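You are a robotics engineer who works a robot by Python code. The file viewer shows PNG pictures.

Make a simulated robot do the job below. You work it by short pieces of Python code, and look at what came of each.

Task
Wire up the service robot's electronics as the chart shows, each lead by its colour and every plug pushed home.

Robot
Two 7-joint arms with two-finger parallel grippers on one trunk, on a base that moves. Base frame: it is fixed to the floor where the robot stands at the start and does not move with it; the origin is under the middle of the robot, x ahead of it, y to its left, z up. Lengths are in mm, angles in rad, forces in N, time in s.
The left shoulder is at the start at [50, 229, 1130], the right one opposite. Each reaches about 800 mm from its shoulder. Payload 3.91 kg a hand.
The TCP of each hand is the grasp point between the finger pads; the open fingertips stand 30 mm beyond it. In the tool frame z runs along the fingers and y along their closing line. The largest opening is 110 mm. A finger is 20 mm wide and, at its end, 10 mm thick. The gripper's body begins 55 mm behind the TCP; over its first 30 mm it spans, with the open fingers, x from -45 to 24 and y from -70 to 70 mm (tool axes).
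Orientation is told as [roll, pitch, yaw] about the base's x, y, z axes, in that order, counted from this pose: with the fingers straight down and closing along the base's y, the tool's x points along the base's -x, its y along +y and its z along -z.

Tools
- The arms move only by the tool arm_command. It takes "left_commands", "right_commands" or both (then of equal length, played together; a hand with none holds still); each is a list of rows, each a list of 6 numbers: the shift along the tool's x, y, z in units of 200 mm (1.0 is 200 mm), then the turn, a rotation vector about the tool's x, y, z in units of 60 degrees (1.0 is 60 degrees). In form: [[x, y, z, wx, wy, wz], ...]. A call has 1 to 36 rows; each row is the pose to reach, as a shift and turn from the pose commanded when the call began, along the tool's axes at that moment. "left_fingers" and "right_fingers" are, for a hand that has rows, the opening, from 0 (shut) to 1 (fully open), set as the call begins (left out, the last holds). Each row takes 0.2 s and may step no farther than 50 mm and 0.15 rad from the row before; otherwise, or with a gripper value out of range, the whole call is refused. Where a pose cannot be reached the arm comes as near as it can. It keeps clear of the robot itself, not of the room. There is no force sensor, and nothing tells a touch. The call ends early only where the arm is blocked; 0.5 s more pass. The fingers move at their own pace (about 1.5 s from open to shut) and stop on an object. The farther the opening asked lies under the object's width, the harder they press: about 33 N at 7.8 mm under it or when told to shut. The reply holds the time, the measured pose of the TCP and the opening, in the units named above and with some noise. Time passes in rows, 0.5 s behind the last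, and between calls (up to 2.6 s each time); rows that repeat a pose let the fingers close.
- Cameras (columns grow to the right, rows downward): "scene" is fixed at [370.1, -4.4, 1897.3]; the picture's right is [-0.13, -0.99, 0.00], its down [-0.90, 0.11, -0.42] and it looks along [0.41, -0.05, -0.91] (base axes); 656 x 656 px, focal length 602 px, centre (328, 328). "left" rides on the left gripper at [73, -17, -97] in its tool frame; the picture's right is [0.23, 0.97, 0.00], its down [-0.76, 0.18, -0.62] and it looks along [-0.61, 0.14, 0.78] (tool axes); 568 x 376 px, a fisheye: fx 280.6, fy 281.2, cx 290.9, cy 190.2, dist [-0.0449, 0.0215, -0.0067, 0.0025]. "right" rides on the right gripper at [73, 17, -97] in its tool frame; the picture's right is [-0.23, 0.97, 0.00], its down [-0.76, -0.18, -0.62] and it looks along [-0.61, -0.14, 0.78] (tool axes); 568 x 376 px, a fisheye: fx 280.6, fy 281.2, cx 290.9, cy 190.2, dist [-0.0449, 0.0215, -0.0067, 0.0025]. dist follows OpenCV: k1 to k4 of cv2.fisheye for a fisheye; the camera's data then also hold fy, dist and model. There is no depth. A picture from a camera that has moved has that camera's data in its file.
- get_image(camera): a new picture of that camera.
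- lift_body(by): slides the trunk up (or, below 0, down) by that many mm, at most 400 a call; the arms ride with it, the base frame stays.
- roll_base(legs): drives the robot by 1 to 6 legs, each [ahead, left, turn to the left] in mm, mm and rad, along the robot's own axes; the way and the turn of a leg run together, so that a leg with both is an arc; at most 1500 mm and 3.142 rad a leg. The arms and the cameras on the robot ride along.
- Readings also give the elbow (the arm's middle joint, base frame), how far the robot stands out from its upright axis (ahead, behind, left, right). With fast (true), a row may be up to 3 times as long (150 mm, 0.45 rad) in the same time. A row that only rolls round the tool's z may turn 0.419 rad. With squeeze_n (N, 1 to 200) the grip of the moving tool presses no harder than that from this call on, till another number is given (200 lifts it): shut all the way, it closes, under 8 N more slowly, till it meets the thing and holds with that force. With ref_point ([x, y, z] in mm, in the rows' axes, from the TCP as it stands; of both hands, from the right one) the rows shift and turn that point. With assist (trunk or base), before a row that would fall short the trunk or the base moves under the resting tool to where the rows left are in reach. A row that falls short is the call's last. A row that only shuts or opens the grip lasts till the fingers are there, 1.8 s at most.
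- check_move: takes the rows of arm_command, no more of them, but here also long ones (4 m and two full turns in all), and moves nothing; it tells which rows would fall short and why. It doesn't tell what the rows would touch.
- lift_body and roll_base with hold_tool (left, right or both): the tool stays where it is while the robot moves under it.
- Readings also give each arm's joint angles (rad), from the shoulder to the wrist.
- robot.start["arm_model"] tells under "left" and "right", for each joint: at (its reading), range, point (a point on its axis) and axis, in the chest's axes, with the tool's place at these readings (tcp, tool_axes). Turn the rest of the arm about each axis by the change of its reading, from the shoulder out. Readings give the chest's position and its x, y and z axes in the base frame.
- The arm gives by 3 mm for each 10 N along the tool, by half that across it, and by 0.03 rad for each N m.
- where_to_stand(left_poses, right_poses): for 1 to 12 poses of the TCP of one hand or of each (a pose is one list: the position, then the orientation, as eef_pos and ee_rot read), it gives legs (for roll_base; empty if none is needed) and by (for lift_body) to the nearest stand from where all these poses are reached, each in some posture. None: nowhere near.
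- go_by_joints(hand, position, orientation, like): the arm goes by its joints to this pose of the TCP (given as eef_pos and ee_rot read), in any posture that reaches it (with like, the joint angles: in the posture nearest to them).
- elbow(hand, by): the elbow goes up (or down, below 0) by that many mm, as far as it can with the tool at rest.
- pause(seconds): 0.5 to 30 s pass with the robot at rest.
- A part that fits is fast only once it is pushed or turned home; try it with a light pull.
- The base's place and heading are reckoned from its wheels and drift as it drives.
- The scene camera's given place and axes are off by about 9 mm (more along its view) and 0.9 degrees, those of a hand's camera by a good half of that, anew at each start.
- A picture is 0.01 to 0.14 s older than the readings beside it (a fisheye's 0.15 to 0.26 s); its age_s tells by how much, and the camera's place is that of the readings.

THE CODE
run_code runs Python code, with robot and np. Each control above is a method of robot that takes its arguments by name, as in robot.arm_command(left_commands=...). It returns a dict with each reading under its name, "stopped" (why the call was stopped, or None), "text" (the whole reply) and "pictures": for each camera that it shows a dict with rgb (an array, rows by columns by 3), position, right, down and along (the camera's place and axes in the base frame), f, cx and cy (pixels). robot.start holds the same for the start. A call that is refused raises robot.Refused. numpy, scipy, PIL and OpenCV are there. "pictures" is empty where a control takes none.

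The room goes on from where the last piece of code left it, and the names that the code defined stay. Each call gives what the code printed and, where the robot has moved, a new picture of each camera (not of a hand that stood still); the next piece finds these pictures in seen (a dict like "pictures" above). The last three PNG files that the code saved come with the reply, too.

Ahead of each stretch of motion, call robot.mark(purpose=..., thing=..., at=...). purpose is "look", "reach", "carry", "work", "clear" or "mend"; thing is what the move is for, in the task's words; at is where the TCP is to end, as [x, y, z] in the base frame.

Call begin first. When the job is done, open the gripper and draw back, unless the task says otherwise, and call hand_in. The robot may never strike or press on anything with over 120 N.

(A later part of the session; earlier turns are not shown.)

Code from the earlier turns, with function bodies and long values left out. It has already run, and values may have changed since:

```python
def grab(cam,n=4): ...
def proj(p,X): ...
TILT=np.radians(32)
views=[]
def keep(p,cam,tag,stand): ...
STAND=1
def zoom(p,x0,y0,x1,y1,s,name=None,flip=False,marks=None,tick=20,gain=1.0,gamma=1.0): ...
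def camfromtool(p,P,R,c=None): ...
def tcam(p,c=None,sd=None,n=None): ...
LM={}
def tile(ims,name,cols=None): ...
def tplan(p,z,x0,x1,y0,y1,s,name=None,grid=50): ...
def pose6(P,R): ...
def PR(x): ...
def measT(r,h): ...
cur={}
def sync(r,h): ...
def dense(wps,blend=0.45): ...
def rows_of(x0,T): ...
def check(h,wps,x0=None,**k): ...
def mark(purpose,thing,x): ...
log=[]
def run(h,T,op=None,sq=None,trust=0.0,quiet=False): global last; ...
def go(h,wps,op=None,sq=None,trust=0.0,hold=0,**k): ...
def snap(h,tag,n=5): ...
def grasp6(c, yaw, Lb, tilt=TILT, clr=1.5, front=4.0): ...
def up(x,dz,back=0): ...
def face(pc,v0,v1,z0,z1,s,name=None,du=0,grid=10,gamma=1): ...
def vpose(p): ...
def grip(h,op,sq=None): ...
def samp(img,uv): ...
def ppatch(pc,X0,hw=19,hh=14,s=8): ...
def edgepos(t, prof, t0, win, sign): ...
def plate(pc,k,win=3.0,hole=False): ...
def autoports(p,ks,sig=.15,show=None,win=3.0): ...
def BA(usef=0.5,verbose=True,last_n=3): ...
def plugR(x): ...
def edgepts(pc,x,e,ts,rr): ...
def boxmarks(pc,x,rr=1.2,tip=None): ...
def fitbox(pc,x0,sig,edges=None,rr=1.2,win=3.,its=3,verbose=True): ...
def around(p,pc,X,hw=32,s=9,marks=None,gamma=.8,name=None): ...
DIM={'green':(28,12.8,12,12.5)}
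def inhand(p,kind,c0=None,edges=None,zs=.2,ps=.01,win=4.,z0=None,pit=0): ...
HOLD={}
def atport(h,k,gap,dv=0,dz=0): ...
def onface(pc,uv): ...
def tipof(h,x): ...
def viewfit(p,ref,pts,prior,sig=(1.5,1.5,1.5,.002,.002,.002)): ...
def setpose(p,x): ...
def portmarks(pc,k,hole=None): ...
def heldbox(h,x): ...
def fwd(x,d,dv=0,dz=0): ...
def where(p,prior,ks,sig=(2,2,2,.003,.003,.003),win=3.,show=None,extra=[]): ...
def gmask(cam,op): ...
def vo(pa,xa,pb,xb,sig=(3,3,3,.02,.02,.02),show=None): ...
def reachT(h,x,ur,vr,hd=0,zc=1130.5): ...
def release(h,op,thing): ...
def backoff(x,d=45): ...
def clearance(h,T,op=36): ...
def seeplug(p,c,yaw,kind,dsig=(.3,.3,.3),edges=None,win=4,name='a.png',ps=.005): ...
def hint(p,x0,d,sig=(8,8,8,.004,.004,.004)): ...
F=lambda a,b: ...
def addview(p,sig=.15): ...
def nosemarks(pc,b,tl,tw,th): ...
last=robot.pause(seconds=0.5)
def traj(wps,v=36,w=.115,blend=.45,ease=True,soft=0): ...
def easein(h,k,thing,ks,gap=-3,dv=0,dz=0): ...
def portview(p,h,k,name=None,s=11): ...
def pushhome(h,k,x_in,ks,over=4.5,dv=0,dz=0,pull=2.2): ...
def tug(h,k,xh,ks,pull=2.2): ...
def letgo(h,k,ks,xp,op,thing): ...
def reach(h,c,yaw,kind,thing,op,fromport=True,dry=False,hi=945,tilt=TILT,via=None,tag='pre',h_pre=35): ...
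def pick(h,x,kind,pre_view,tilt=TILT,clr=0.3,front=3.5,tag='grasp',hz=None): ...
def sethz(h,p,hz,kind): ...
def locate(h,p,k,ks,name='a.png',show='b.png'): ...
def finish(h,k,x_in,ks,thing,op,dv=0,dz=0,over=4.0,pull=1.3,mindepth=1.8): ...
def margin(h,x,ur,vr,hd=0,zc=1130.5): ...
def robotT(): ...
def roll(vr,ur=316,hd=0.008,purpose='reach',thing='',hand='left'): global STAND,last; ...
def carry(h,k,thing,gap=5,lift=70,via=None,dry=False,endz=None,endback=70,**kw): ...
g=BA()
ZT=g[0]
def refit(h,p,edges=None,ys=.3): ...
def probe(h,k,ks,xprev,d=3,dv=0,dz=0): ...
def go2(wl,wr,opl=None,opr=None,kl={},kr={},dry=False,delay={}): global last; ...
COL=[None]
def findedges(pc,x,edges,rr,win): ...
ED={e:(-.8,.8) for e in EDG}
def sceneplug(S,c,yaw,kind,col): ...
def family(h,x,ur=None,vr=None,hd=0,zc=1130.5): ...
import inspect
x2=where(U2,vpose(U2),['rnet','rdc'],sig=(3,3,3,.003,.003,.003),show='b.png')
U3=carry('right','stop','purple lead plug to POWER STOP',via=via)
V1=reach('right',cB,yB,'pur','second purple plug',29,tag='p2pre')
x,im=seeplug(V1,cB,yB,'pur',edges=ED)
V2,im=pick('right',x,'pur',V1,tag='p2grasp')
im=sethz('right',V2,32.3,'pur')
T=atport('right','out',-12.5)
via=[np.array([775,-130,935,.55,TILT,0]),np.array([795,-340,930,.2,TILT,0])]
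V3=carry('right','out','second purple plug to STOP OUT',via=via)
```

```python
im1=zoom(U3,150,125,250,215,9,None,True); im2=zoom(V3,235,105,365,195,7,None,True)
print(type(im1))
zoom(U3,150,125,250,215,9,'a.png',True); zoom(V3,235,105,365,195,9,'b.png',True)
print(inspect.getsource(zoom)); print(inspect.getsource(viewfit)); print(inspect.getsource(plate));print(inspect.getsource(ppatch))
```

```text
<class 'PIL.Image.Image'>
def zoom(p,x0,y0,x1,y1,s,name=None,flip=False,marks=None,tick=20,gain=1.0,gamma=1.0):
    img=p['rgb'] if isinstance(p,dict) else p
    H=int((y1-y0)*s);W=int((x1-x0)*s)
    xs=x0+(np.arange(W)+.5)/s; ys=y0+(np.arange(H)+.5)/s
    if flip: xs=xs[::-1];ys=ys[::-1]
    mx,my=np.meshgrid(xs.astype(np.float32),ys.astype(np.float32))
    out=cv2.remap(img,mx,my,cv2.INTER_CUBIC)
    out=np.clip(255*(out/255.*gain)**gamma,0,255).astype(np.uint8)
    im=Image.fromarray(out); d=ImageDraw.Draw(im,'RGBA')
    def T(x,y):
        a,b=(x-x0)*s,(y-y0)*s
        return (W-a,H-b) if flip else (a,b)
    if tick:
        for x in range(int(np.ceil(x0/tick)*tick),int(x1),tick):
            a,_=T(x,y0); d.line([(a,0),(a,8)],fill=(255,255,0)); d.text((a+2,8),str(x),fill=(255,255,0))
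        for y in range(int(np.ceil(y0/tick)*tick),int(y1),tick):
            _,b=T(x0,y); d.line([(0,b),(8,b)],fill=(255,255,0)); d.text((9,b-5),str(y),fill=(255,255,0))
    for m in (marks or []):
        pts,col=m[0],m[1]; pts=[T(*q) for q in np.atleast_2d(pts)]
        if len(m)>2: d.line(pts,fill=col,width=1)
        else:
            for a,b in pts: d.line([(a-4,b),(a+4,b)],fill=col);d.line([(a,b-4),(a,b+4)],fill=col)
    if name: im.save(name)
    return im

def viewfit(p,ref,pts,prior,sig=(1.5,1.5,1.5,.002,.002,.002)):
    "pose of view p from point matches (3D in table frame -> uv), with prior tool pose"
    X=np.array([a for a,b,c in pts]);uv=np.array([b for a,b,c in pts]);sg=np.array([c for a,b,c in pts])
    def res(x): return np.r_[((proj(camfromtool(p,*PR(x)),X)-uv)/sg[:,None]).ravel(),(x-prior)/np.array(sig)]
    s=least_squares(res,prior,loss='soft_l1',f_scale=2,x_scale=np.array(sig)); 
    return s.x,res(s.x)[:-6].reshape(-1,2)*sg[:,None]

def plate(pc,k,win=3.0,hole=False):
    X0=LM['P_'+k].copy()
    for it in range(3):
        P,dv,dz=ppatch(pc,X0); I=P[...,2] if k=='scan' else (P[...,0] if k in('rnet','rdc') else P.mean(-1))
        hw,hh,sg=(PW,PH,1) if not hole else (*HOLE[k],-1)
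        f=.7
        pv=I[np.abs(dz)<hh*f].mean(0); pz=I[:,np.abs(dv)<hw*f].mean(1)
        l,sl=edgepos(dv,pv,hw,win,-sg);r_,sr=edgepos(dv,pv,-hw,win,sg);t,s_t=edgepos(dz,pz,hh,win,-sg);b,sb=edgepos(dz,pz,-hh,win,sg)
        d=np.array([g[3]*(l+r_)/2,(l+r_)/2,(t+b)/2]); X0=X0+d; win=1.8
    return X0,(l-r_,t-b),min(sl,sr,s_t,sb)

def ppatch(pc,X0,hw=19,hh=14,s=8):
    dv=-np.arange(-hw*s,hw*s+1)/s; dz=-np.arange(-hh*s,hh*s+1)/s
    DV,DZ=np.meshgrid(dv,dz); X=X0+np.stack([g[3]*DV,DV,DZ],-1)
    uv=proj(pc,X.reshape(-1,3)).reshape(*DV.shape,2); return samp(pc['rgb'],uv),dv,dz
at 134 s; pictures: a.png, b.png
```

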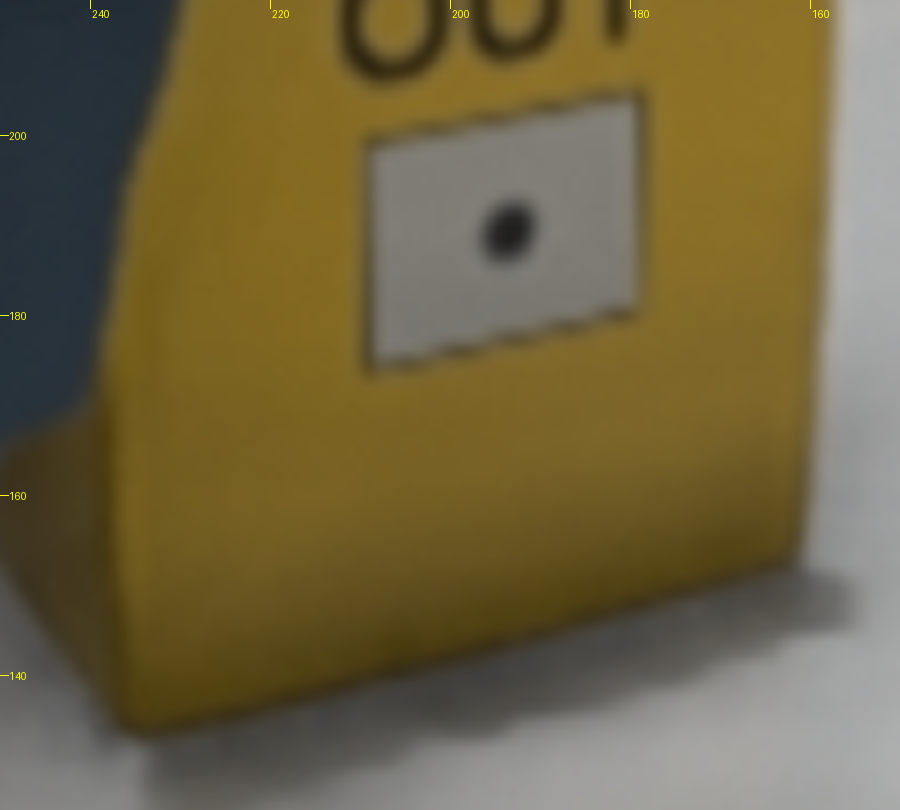

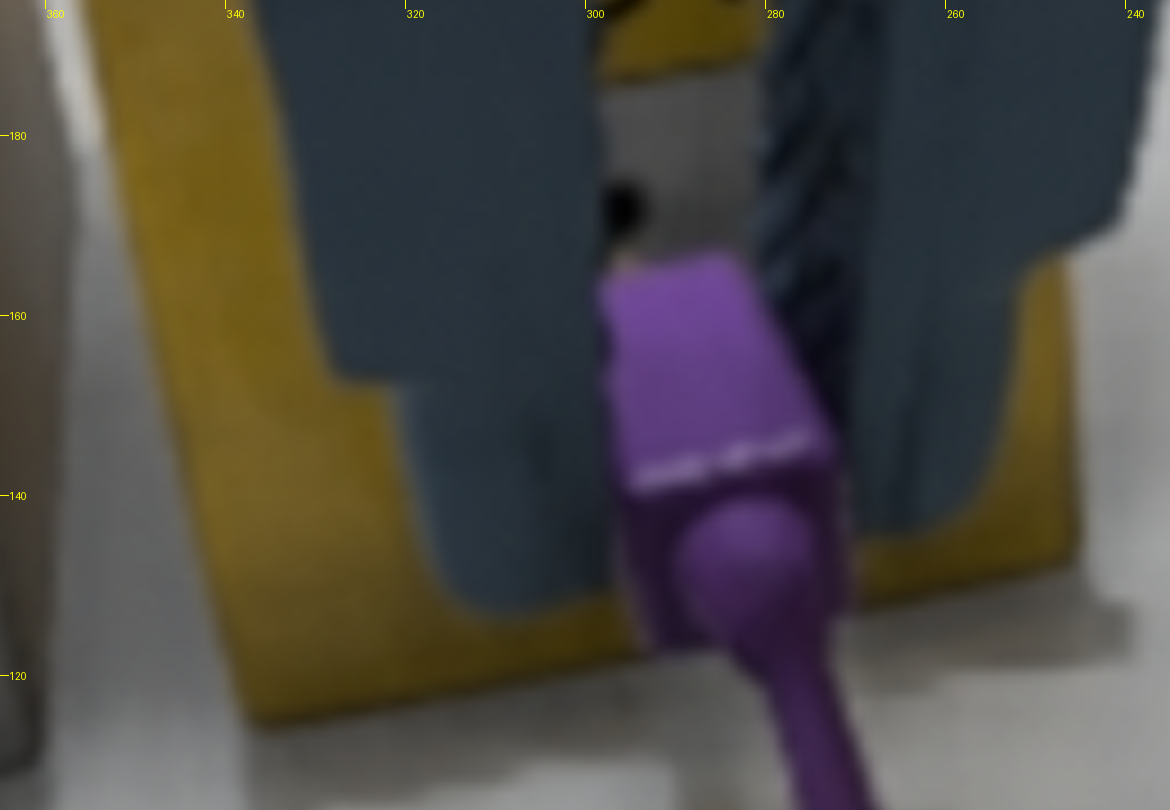

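```python
def ycorner(pc,X0,side,win=3.):
    X0=X0.copy()
    for it in range(3):
        P,dv,dz=ppatch(pc,X0); I=P[...,2]   # blue channel: dark on the yellow box
        pv=I[(dz>3)&(dz<9)].mean(0); pz=I[:,(dv*side<-2)&(dv*side>-7)].mean(1)
        a,_=edgepos(dv,pv,0,win,side); b,_=edgepos(dz,pz,0,win,-1)
        X0=X0+[g[3]*a,a,b]; win=1.8
    return X0
pc=tcam(U3); Po=LM['P_out']
YR=ycorner(pc,np.array([Po[0]+.2,Po[1]-30,ZT]),-1,5); print(YR-Po)
x0=log[-1][2]+np.r_[-.7,-.5,-1.5,0,0,0]
x1=where(V3,x0,['low*','mid*'],sig=(4,4,4,.006,.006,.006),extra=[(Po,np.array([296.1,171.8]),.4)],show='b.png')
pc=tcam(V3); print(ycorner(pc,YR,-1)-Po, ycorner(pc,np.array([Po[0]-.2,Po[1]+30,ZT]),1,5)-Po)
```

```text
[  0.22024791 -32.82054278 -38.20412189]
out_port [ 877.3  -488.7   860.03] [ 0.0102  0.561  -0.    ] d [ 0.57  1.   -0.27] low(5.7x6.0 e0.0,0.0) mid(5.8x6.0 e-0.0,-0.0)
[  0.22399045 -33.34188061 -38.23421821] [ -0.23414604  34.756559   -38.28410317]
at 134 s; pictures: b.png
```

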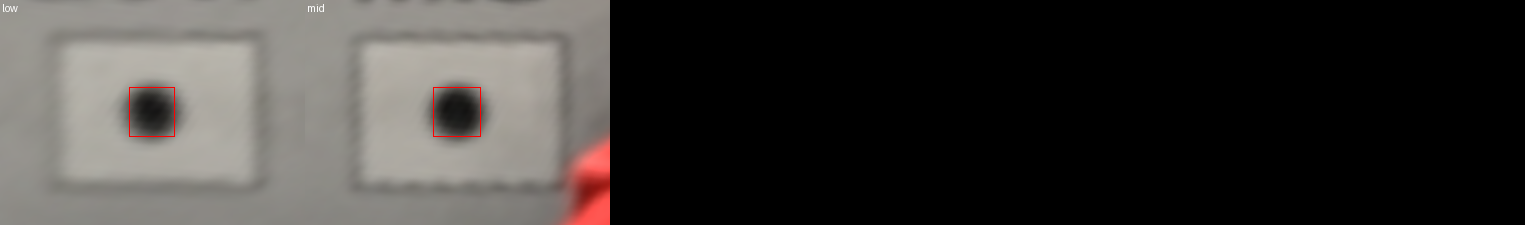

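```python
YC={s:np.array([Po[0]+2.05+g[3]*34.7*s,Po[1]+34.7*s,ZT]) for s in(1,-1)}
_where0=where
def where_out(p,prior,ks,sig=(2,2,2,.003,.003,.003),win=3.,show=None,extra=[]):
    x=np.array(prior,float)
    for it in range(2):
        pc=camfromtool(p,*PR(x)); ex=[(YC[s],proj(pc,ycorner(pc,YC[s],s))[0],.25) for s in(1,-1)]
        x=_where0(p,prior if it==0 else (prior+x)/2,ks,sig,win,show,extra=ex+list(extra))
    return x
x1=where_out(V3,x1,['low*','mid*'],sig=(4,4,4,.006,.006,.006))
pc=tcam(V3); print([ (ycorner(pc,YC[s],s)-YC[s]).round(2) for s in(1,-1)], proj(pc,Po))
print('tip-port',tipof('right',x1)-Po); portview(V3,'right','out','a.png')
H2,im=refit('right',V3); im.save('c.png')
```

```text
out_port [ 876.78 -488.73  860.95] [ 0.0088  0.5628 -0.0051] d [-0.52 -0.04  0.91] low(5.7x6.0 e0.0,0.1) mid(5.8x6.0 e-0.1,-0.2)
out_port [ 876.67 -488.71  860.96] [ 0.0084  0.5635 -0.0054] d [-0.37  0.    0.47] low(5.7x6.0 e0.1,0.1) mid(5.8x6.0 e-0.1,-0.2)
[array([ 0.  , -0.12, -0.2 ]), array([-0.  ,  0.12,  0.07])] [[296.40700515 170.58438994]]
tip-port [-4.74693642  0.93116251 -2.16882904]
box [ 892.85 -489.1   834.77] [ 0.008  0.027 -0.005] [28.02 12.8  12.04] | res ft:-0.1 ft:-0.2 rt:-0.1 rt:0.2 Rt:0.0 Rt:-0.0 rR:-0.1 rR:0.5 rb:0.2 rb:0.2
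in tool [ 0.32 -0.38 30.78] was [ 0.27 -0.45 30.82] pitch to tool 30.76
at 134 s; pictures: a.png, c.png
```

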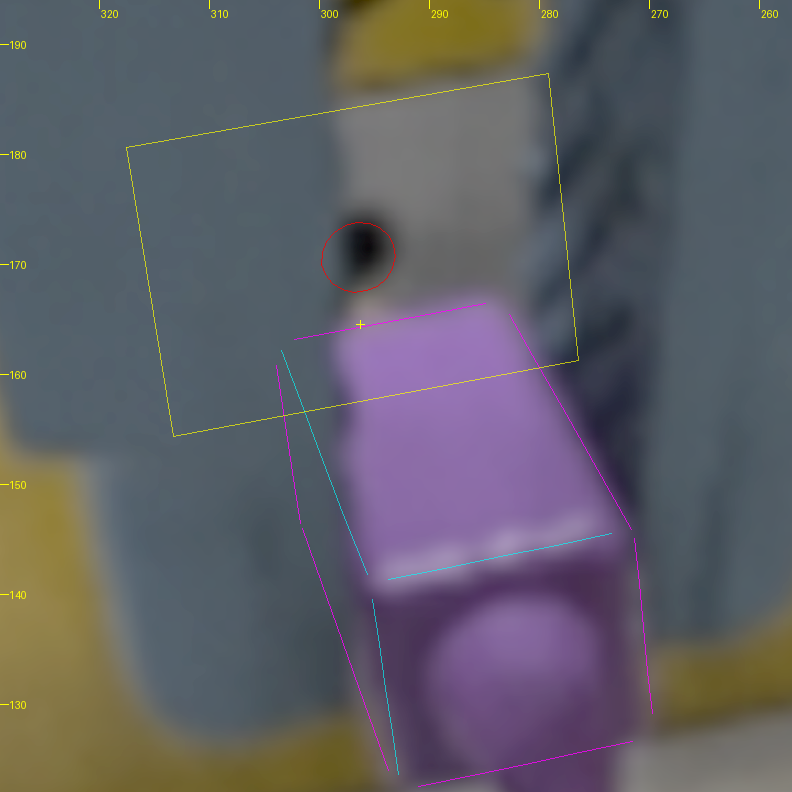

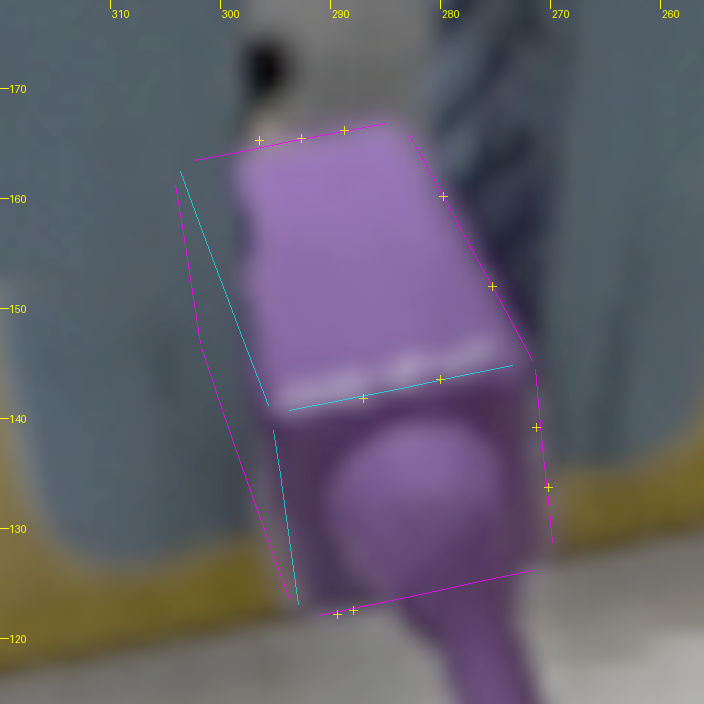

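```python
for s in YC: YC[s][2]=ZT+.85
x1=where_out(V3,x1,['low*','mid*'],sig=(4,4,4,.006,.006,.006),extra=[(Po,np.array([296.4,171.8]),.2)])
print('tip-port',tipof('right',x1)-Po, proj(tcam(V3),Po))
cur['right']=x1.copy()
where=where_out
try:
    V4,xi=easein('right','out','second purple plug into STOP OUT',['low*','mid*'])
finally: where=_where0
portview(V4,'right','out','a.png')
```

```text
out_port [ 876.34 -488.72  860.18] [ 0.0085  0.5795 -0.0054] d [-0.33 -0.01 -0.78] low(5.7x6.0 e0.1,0.1) mid(5.8x6.0 e-0.1,-0.1)
out_port [ 876.13 -488.69  859.88] [ 0.0079  0.585  -0.0052] d [-0.38  0.02 -0.7 ] low(5.7x6.0 e0.1,0.1) mid(5.8x6.0 e-0.1,-0.1)
tip-port [-4.74167038  0.94149214 -2.32908989] [[296.41752973 170.69359009]]
right 7 rows; stopped None | at [ 885.3 -490.3  865.7] [0.007 0.527 0.006] | err [ 0.8 -0.5  2.3] [-0.    -0.031  0.006] | w 11.9 | q [1.702, 1.089, -2.08, 1.548, -1.808, 0.712, -2.531] t 135.3
out_in [ 884.16 -489.56  864.85] [0.0076 0.5466 0.0008] d [-0.79  0.43  0.32] low(5.9x6.1 e0.1,0.1) mid(6.1x6.1 e-0.1,-0.1)
out_in [ 884.05 -489.56  864.78] [0.0073 0.5484 0.0009] d [-0.51  0.21  0.09] low(5.9x6.1 e0.1,0.1) mid(6.1x6.1 e-0.1,-0.1)
tip-port [2.23 0.2  1.01] off aim [-0.517  0.156  1.412  0.    -0.01   0.001]
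at 135 s; pictures: scene, right, a.png
```

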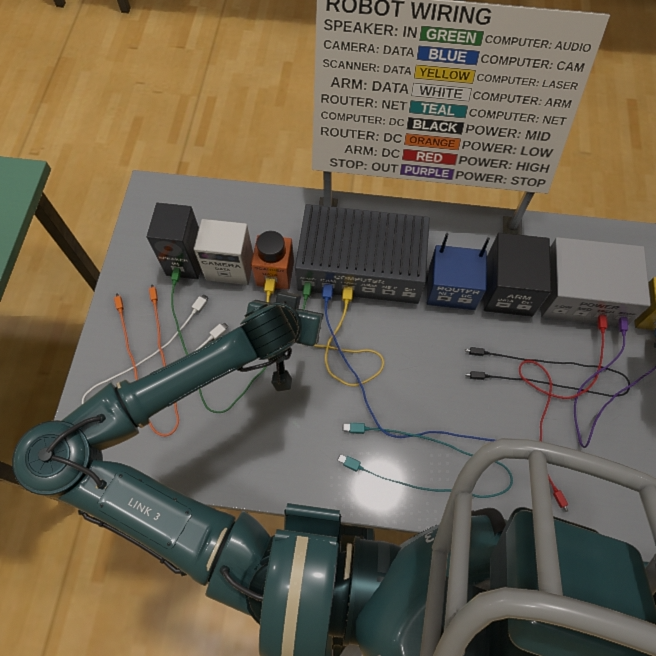

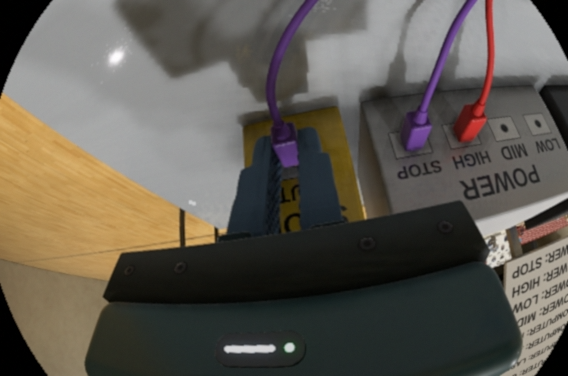

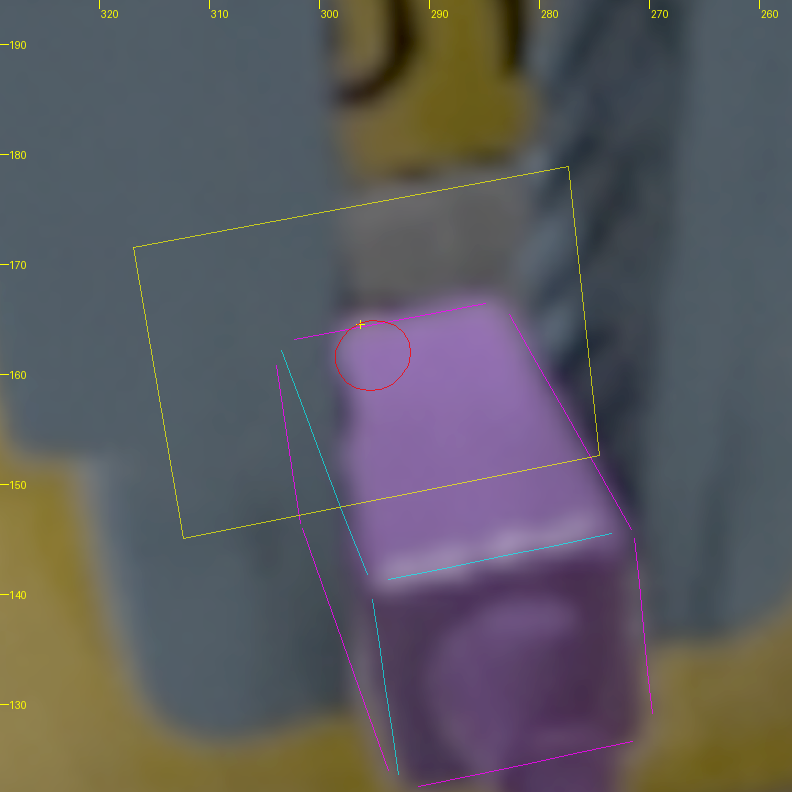

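```python
for s in YC: YC[s][2]=Po[2]-39.9
def where_out(p,prior,ks,sig=(2,2,2,.003,.003,.003),win=3.,show=None,extra=[]):
    x=np.array(prior,float)
    pc=camfromtool(p,*PR(x)); ex=[(YC[s],proj(pc,ycorner(pc,YC[s],s))[0],.25) for s in(1,-1)]
    return _where0(p,prior,ks,sig,win,show,extra=ex+list(extra))
x1=where_out(V3,log[-2][2]+np.r_[-.7,.5,-1.5,0,0,0],['low*','mid*'],sig=(4,4,4,.005,.005,.005))
print('tip-port',tipof('right',x1)-Po, proj(tcam(V3),Po))
xi=where_out(V4,log[-1][2]+np.r_[-.7,.5,-1.5,0,0,0],['low*','mid*'],sig=(4,4,4,.005,.005,.005))
print('tip-port',tipof('right',xi)-Po, cur['right'])
portview(V4,'right','out','a.png')
```

```text
out_port [ 876.52 -488.94  860.3 ] [ 0.0079  0.5604 -0.0005] d [-0.21 -0.24 -0.  ] low(5.7x6.1 e-0.0,0.0) mid(5.8x6.0 e-0.0,-0.0)
tip-port [-4.98232355  0.81247433 -2.96546511] [[296.82323489 171.82880659]]
out_in [ 884.6  -489.93  864.45] [0.0079 0.5271 0.0079] d [-0.04 -0.17  0.25] low(6.0x6.2 e0.0,-0.0) mid(6.1x6.2 e-0.0,0.0)
tip-port [ 2.19618116  0.03881018 -0.2271997 ] [ 884.56887939 -489.71468835  863.37262431    0.00717873    0.55792319    0.        ]
at 135 s; pictures: a.png
```

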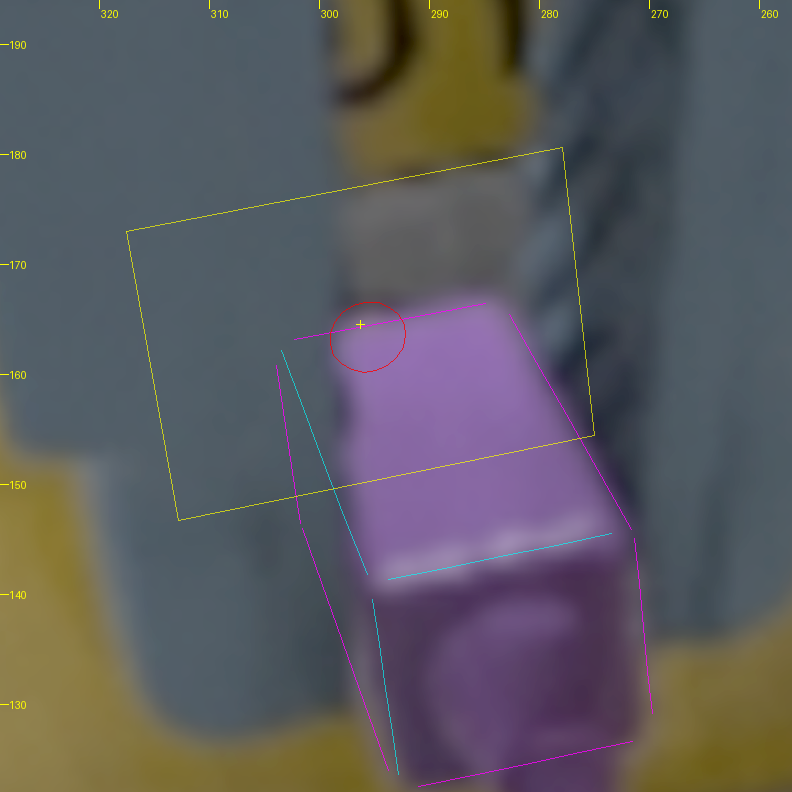

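```python
def finish2(h,k,ks,thing,op,over=4.0,pull=1.3,mindepth=1.8,dv=0,dz=0):
    tp=DIM[HOLD[h]['kind']][3]; d0=(tipof(h,cur[h])-LM['P_'+k])[0]
    T2=atport(h,k,-tp-over,dv,dz); seat=atport(h,k,-tp,dv,dz)
    go(h,[atport(h,k,-d0-3,dv,dz),T2],v=4.5,trust=1,soft=1)
    p1=snap(h,k+'_home',3); xh=where(p1,seat,ks,sig=(3,3,3,.008,.008,.008))
    depth=(tipof(h,xh)-LM['P_'+k]); print('HOME tip-port',depth.round(2),'held back',(T2-xh).round(3))
    if depth[0]<tp-mindepth: print('NOT HOME'); portview(p1,h,k,'a.png'); return False
    p2,xp=tug(h,k,xh,ks,pull)
    if (tipof(h,xp)-tipof(h,xh))[0]<-.5: print('CAME LOOSE'); portview(p2,h,k,'a.png'); return False
    im0=portview(p2,h,k,s=10)
    p3,im=letgo(h,k,ks,xp,op,thing); tile([im0,im],'a.png'); return True
cur['right']=xi.copy(); cur['right'][0]+=.3
where=where_out
try: print(finish2('right','out',['low*','mid*'],'second purple plug in STOP OUT',29))
finally: where=_where0
```

```text
right 6 rows; stopped None | at [ 895.1 -490.   865. ] [0.011 0.55  0.003] | err [-3.  -0.4  1.6] [ 0.003 -0.008  0.003] | w 11.9 | q [1.682, 1.065, -2.073, 1.51, -1.81, 0.686, -2.536] t 136.6
out_home [ 896.65 -490.05  864.71] [ 0.0328  0.5606 -0.0065] d [ 2.58 -0.4   1.34] low(6.2x6.2 e-0.1,0.7) mid(6.2x6.1 e0.1,-0.4)
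HOME tip-port [15.15  0.6   1.45] held back [ 1.416  0.431 -1.336 -0.026 -0.003  0.007]
right 4 rows; stopped None | at [ 895.  -490.1  864.9] [0.01  0.551 0.001] | err [-0.4 -0.4  1.5] [ 0.003 -0.007  0.001] | w 11.9 | q [1.682, 1.066, -2.073, 1.515, -1.819, 0.684, -2.529] t 137.5
out_pull [ 900.75 -489.89  865.22] [ 0.0441  0.5638 -0.0123] d [4.1  0.16 0.51] low(6.3x6.2 e-0.2,1.1) mid(6.3x6.2 e0.3,-0.5)
PULL tip-port [19.33  1.09  2.11] moved [4.18 0.49 0.66] cmd-actual [-5.4    0.256 -1.85  -0.037 -0.006  0.012]
right 1 rows; stopped None | at [ 896.2 -491.6  864.7] [0.003 0.563 0.003] | err [ 0.9 -2.   1.3] [-0.004  0.005  0.003] | w 28.6 | q [1.682, 1.068, -2.072, 1.513, -1.833, 0.679, -2.512] t 138.5
out_free [ 896.2  -492.32  864.12] [-0.0009  0.559   0.0044] d [ 0.85 -2.69  0.75] low(6.0x6.2 e-0.0,-0.0) mid(6.2x6.2 e0.0,0.0)
sprang [-4.553 -2.43  -1.098 -0.045 -0.005  0.017]
True
at 139 s; pictures: scene, right, a.png
```

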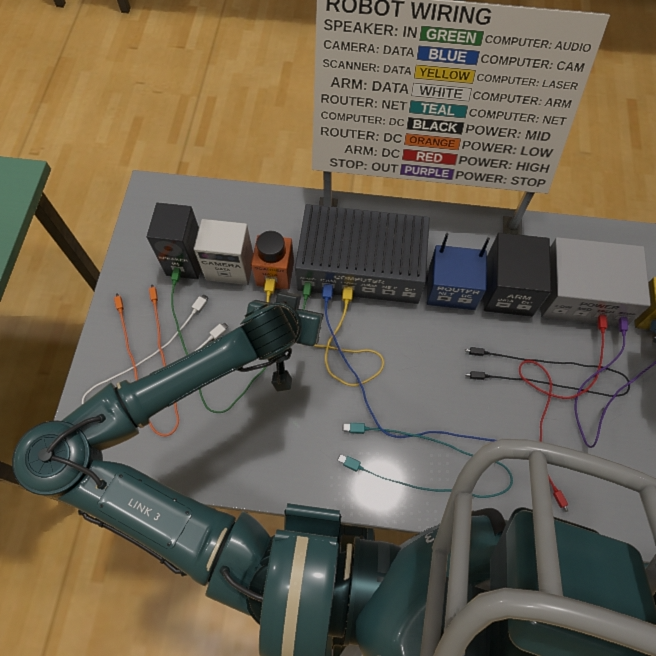

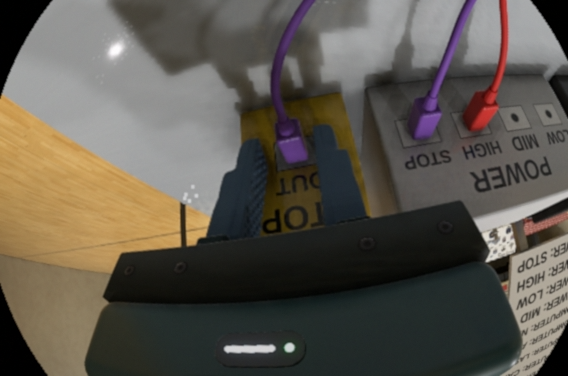

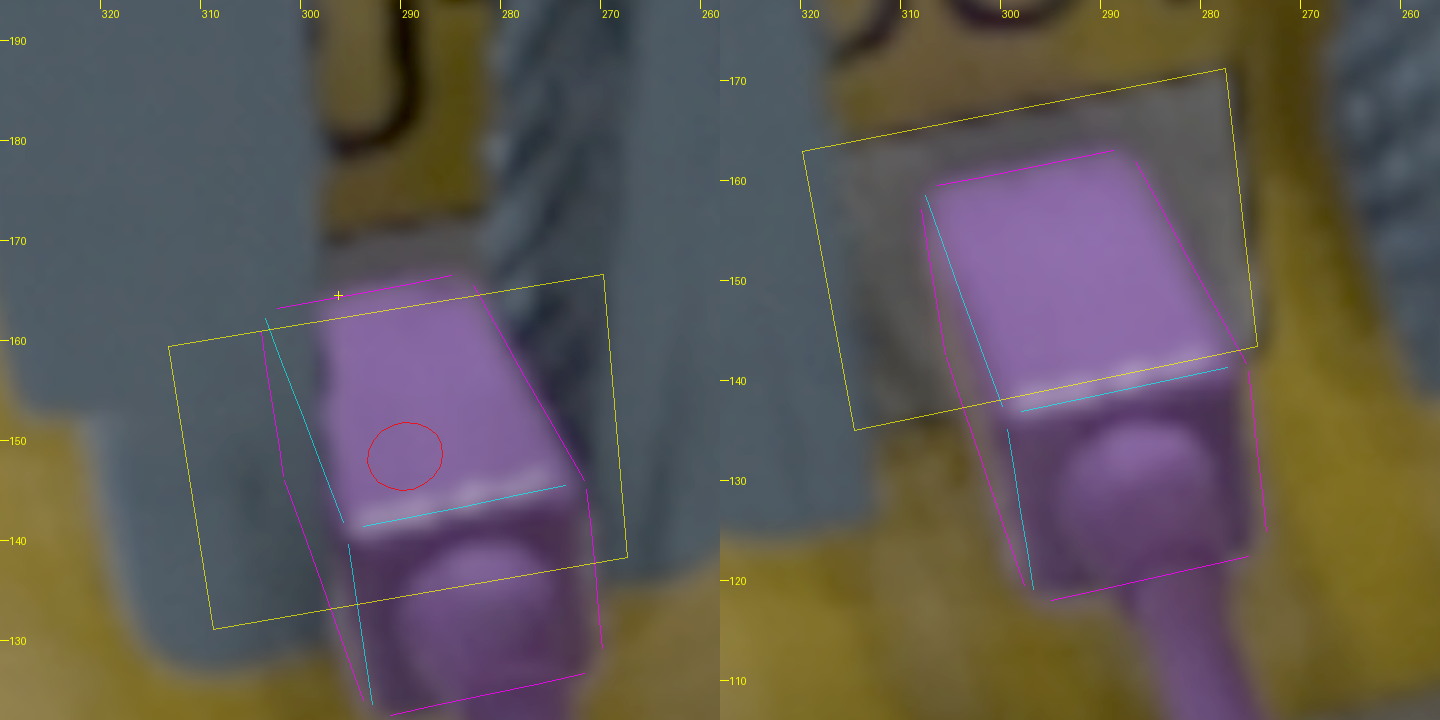

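```python
vs=[v for v in VIEWS] if 'VIEWS' in globals() else None
S=keep(grab('scene',6),'scene','S',STAND)
tplan(S,ZT+5,500,940,-480,220,2,'a.png',50)
cR,yR=sceneplug(S,(577,-307),np.radians(-145),'dc','red'); print(cR,np.degrees(yR))
G=grasp6(cR,yR,28); print(margin('right',G,*robotT())); family('right',G)
print(last['right_joint angles'],last['left_joint angles'])
reach('right',cR,yR,'dc','red lead plug',29,dry=True)
```

```text
[ 570.4148732  -297.32786155] -148.85836916784245
0.4(341)
  elbow z 996 [ 0.96  0.75 -1.37  2.09 -1.66  1.99  0.83] margin 0.02
  elbow z 1018 [ 1.07  0.76 -1.49  2.09 -1.61  1.9   0.84] margin 0.10
  elbow z 1039 [ 1.18  0.76 -1.62  2.09 -1.57  1.82  0.84] margin 0.18
  elbow z 1061 [ 1.29  0.75 -1.75  2.09 -1.52  1.74  0.84] margin 0.27
  elbow z 1104 [ 1.5   0.71 -1.98  2.09 -1.43  1.58  0.82] margin 0.43
  elbow z 1133 [ 1.62  0.66 -2.13  2.09 -1.37  1.46  0.8 ] margin 0.43
  elbow z 1164 [ 1.74  0.58 -2.28  2.09 -1.3   1.34  0.77] margin 0.29
  elbow z 1196 [ 1.86  0.49 -2.42  2.09  1.94 -1.2  -2.42] margin 0.14
  elbow z 1221 [ 1.94  0.39 -2.53  2.09 -1.11  1.09  0.67] margin 0.03
[1.682, 1.068, -2.072, 1.513, -1.833, 0.679, -2.512] [1.995, 1.3, -1.96, 2.206, -1.888, 1.14, -2.251]
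29 rows: every row is in reach
to faces [ 12  29  48  63  76  89 102 114 127 140 153 166 180 193 199 197 194 193 186 192 193 196 186 190 195 196 196 196 196] | body over table 86 | tips [ 46  66  81  90  96 100 103 105 107 108 109 110 110 109 108 107 105 103 100  98  94  88  80  66  48  38  37  37  37]
at 139 s; pictures: scene, a.png
```

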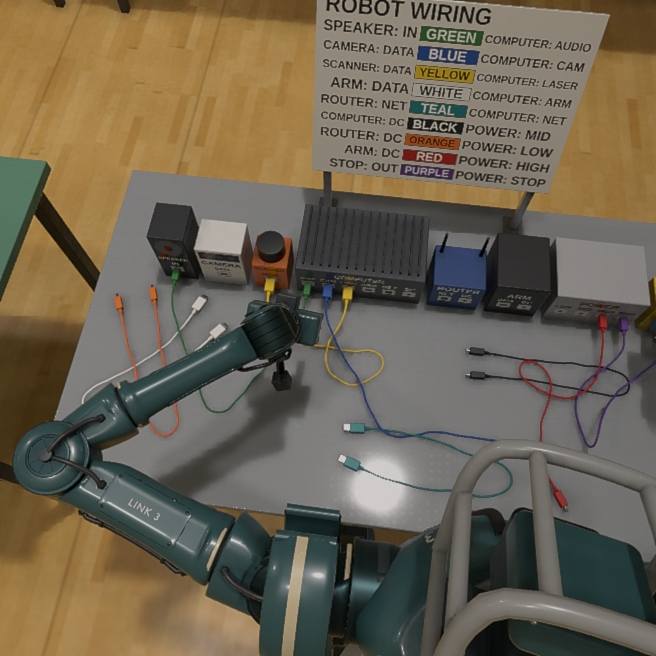

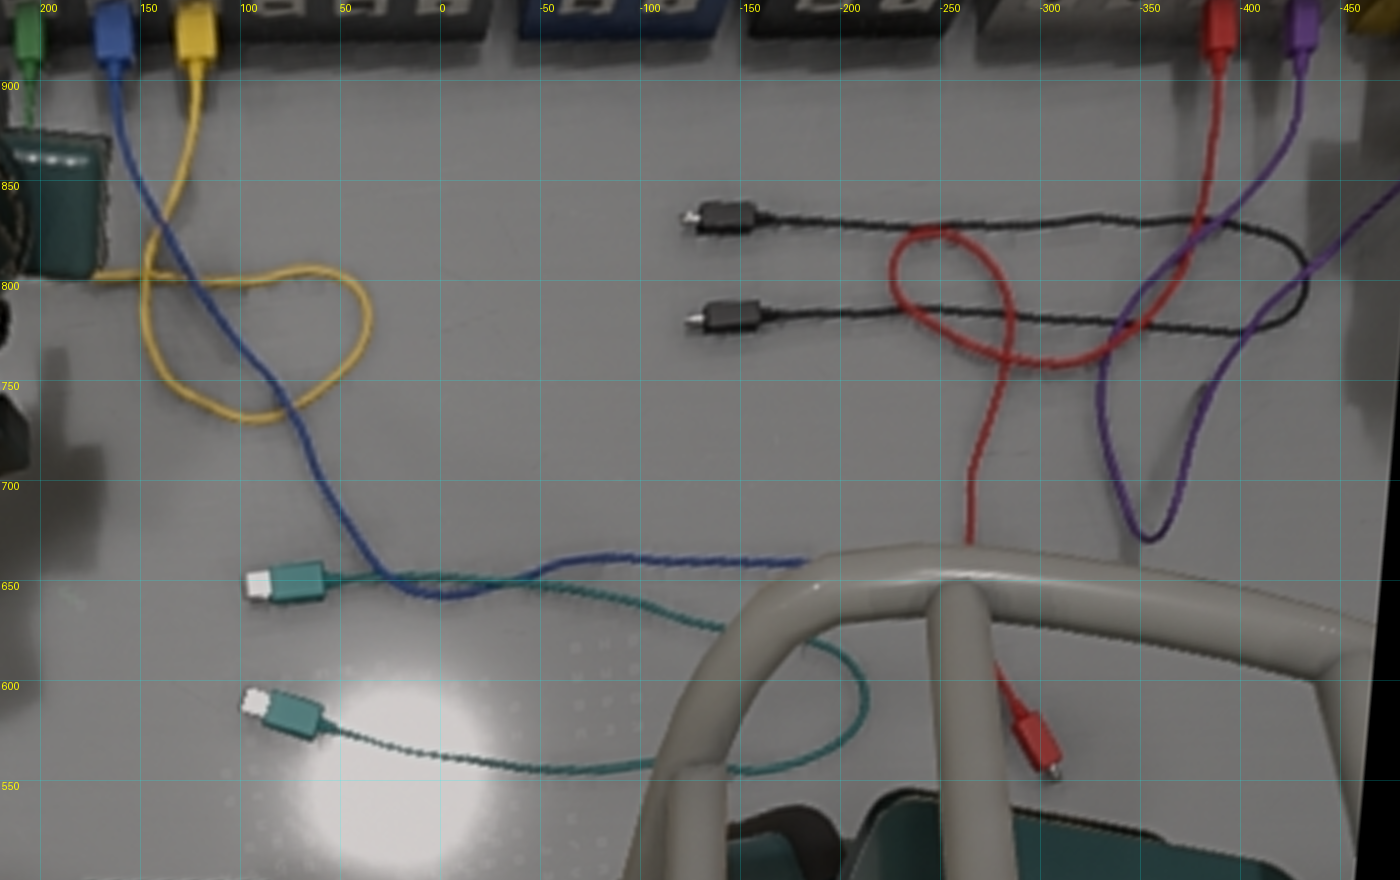

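```python
vh=[v for v in views if v['tag'] in('out_home','out_pull','out_free')]
for v,l in zip(vh,log[-3:]):
    prior=l[2]+np.r_[-.8,.5,-1.2,0,0,0]; pc=camfromtool(v,*PR(prior))
    ex=[(YC[1],proj(pc,ycorner(pc,YC[1],1))[0],.25)]
    x=_where0(v,prior,['low*','mid*'],(2,2,2,.004,.004,.004),extra=ex); print(tipof('right',x)-Po)
COL[0]='pur'
def seated(p,k,kind,name=None,edges=None):
    pc=tcam(p); L,W,H,tp=DIM[kind]; yaw=-g[3]; c=LM['P_'+k]-np.array([np.cos(yaw),np.sin(yaw),0])*L/2
    b,m=fitbox(pc,np.r_[c,yaw,0,0,L,W,H],[2,.5,.15,.01,.01,.01,.05,.2,.1],edges or {'rt':(-.7,.7),'rb':(-.9,.9),'rl':(-.7,.7),'rR':(-.7,.7),'ft':(-.7,.7)},win=2,verbose=False)
    print(k,'offset from flush',(b[:3]-c).round(2)); return around(p,pc,c,36,10,boxmarks(pc,b)+m,.6)
im1=seated(vh[2],'out','pur'); im2=seated([v for v in views if v['tag']=='stop_free'][0],'stop','pur'); tile([im1,im2],'a.png')
```

```text
out_home [ 892.97 -489.93  863.38] [0.0109 0.5495 0.0042] d [-1.31 -0.39 -0.42] low(6.0x6.2 e0.0,-0.0) mid(6.1x6.1 e-0.0,0.0)
[11.18106503  0.07135906 -0.35032848]
out_pull [ 894.76 -489.73  863.53] [0.009  0.5507 0.0019] d [ 0.57 -0.17 -0.17] low(6.0x6.2 e0.0,-0.0) mid(6.1x6.3 e-0.0,0.0)
[13.00179799  0.12412505 -0.14660927]
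out_free [ 896.35 -492.33  863.99] [0.0004 0.5627 0.0045] d [ 0.93 -1.22  0.49] low(6.1x6.2 e-0.0,-0.0) mid(6.2x6.2 e0.0,0.0)
[14.89910509 -2.7721708   0.81352497]
out offset from flush [-0.29  0.28  0.04]
stop offset from flush [-0.21  0.65 -0.03]
at 139 s; pictures: a.png
```

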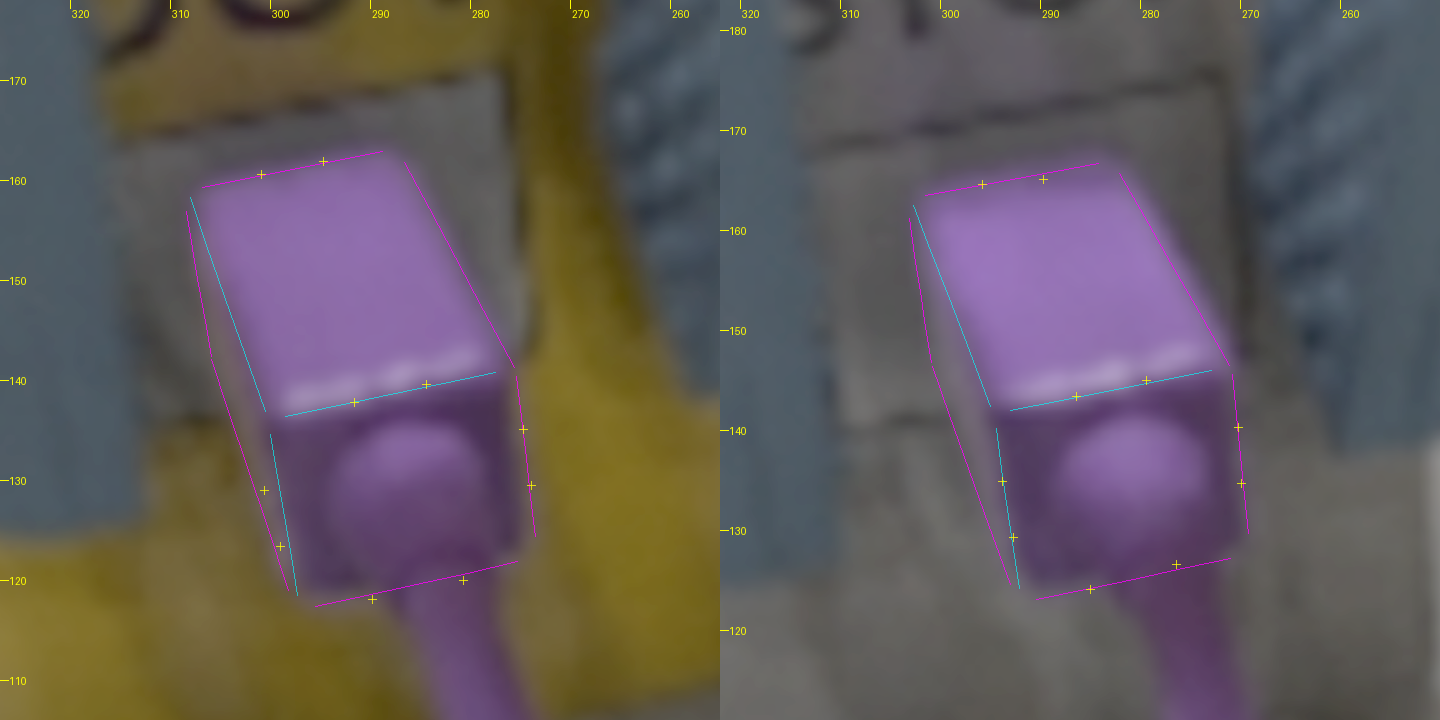

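```python
R1=reach('right',cR,yR,'dc','second red plug',29,tag='r2pre')
COL[0]='red'
x,im=seeplug(R1,cR,yR,'dc',edges=ED)
im.save('a.png'); zoom(R1,0,0,568,290,2.7,'c.png',True)
```

```text
right 29 rows; stopped None | at [ 587.8 -285.7  864.3] [-2.595  0.56   0.006] | err [-1.7  0.  -1.3] [0.003 0.002 0.006] | w 28.9 | q [1.656, 0.686, -2.044, 2.117, -1.312, 1.555, 0.815] t 144.4
box [ 564.97 -299.38  804.36] [-2.644  0.001 -0.002] [28.07 12.53 11.91] | res ft:0.1 ft:-0.2 rt:0.3 rt:0.2 rb:0.2 rb:-0.3 lt:1.3 lt:1.0 Rt:0.0 Rt:0.1 lb:-0.3 lb:-0.6 rl:0.1 rl:0.8 rR:-0.1 rR:-0.1 fl:0.0 fl:-0.0
at 144 s; pictures: scene, right, a.png, c.png
```

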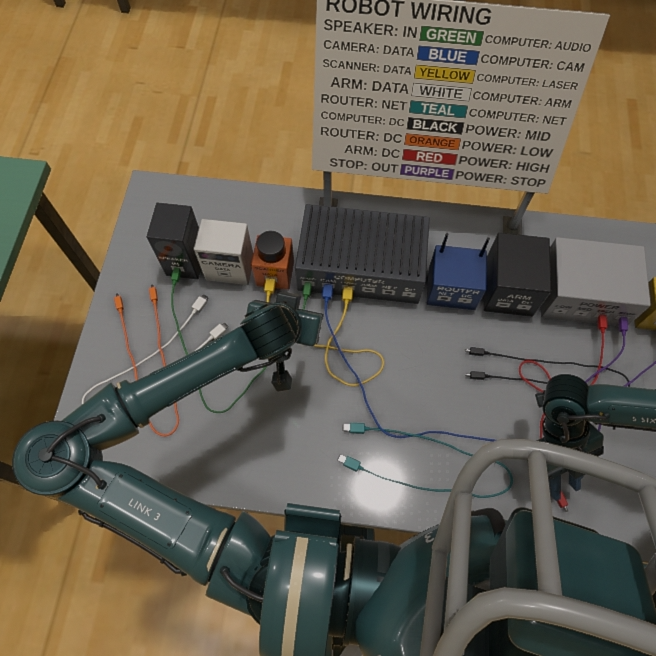

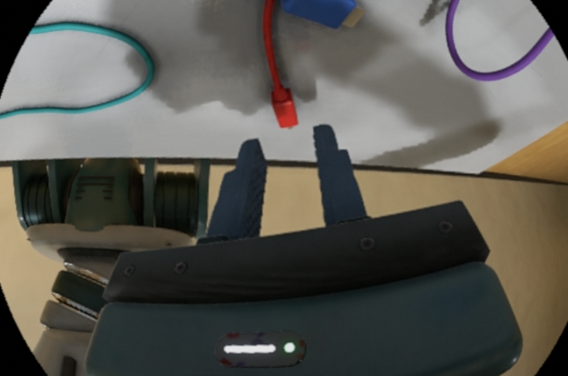

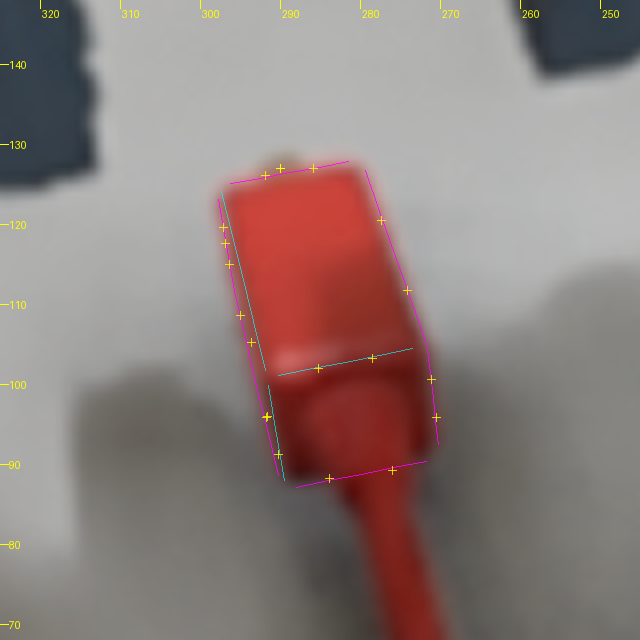

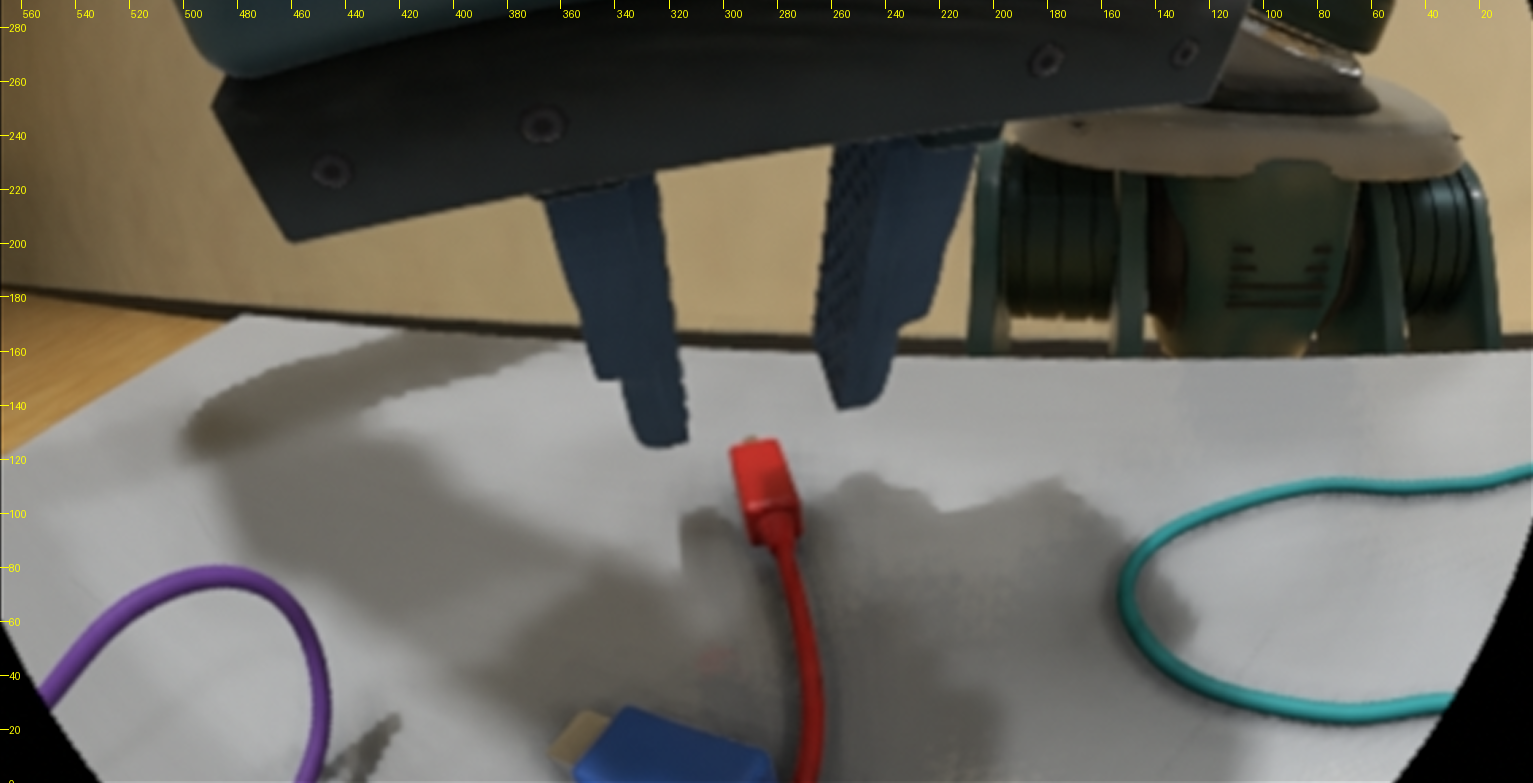

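```python
print([(i,v['cam'][0],v['tag'],v['stand']) for i,v in enumerate(views)])
```

```text
[(0, 's', 's0', 0), (1, 'l', 's0', 0), (2, 'r', 's0', 0), (3, 's', 's1', 1), (4, 'l', 's1', 1), (5, 'r', 's1', 1), (6, 'l', 'g1pre', 1), (7, 'l', 'g1grasp', 1), (8, 'l', 'g1port', 1), (9, 'l', 'g1in', 1), (10, 'l', 'g1home', 1), (11, 'l', 'g1pull', 1), (12, 'l', 'g1open', 1), (13, 'l', 'g1re', 1), (14, 'l', 'g1pull2', 1), (15, 'l', 'y1pre', 1), (16, 'l', 'y1grasp', 1), (17, 'l', 'scan_port', 1), (18, 'l', 'scan_in', 1), (19, 'l', 'again', 1), (20, 'l', 'y1back', 1), (21, 'l', 'y1back2', 1), (22, 'l', 'scan_in', 1), (23, 'l', 'scan_home', 1), (24, 'l', 'y1home2', 1), (25, 'l', 'scan_pull', 1), (26, 'l', 'scan_free', 1), (27, 'l', 'y2pre', 1), (28, 'l', 'y2grasp', 1), (29, 'l', 'laser_port', 1), (30, 'l', 'laser_in', 1), (31, 'l', 'laser_home', 1), (32, 'l', 'laser_pull', 1), (33, 'l', 'laser_free', 1), (34, 'l', 'g2pre', 1), (35, 'l', 'g2grasp', 1), (36, 'l', 'audio_port', 1), (37, 'l', 'audio_in', 1), (38, 'l', 'audio_home', 1), (39, 'l', 'audio_pull', 1), (40, 'l', 'audio_free', 1), (41, 's', 's2', 2), (42, 'l', 's2', 2), (43, 'r', 's2', 2), (44, 'r', 'r1pre', 2), (45, 'r', 'r1grasp', 2), (46, 'r', 'high_port', 2), (47, 'r', 'high_in', 2), (48, 'r', 'high_probe', 2), (49, 'r', 'high_home', 2), (50, 'r', 'high_pull', 2), (51, 'r', 'high_free', 2), (52, 's', 's3', 2), (53, 'l', 'b1pre', 2), (54, 'r', 'park', 2), (55, 'l', 'b1grasp', 2), (56, 'l', 'ccam_port', 2), (57, 's', 's4', 2), (58, 'l', 'ccam_in', 2), (59, 'l', 'ccam_home', 2), (60, 'l', 'ccam_pull', 2), (61, 'l', 'ccam_free', 2), (62, 's', 's5', 2), (63, 'r', 'p1pre', 2), (64, 's', 'S', 2), (65, 'r', 'U1b', 2), (66, 'r', 'p1grasp', 2), (67, 'r', 'stop_port', 2), (68, 'r', 'stop_in', 2), (69, 'r', 'stop_home', 2), (70, 'r',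 'stop_pull', 2), (71, 'r', 'stop_free', 2), (72, 's', 'S', 2), (73, 'r', 'p2pre', 2), (74, 'r', 'p2grasp', 2), (75, 'r', 'out_port', 2), (76, 'r', 'out_in', 2), (77, 'r', 'out_home', 2), (78, 'r', 'out_pull', 2), (79, 'r', 'out_free', 2), (80, 's', 'S', 2), (81, 'r', 'r2pre', 2)]
at 144 s; pictures: none, as the robot has not moved
```

```python
ims=[tplan(views[i],ZT+5,500,900,-560,-60,1.5,None,50) for i in (0,3,52,62)]
tile(ims,'a.png',2)
zoom(views[54],0,0,568,376,2.4,'b.png',True)
```

```text
at 144 s; pictures: a.png, b.png
```

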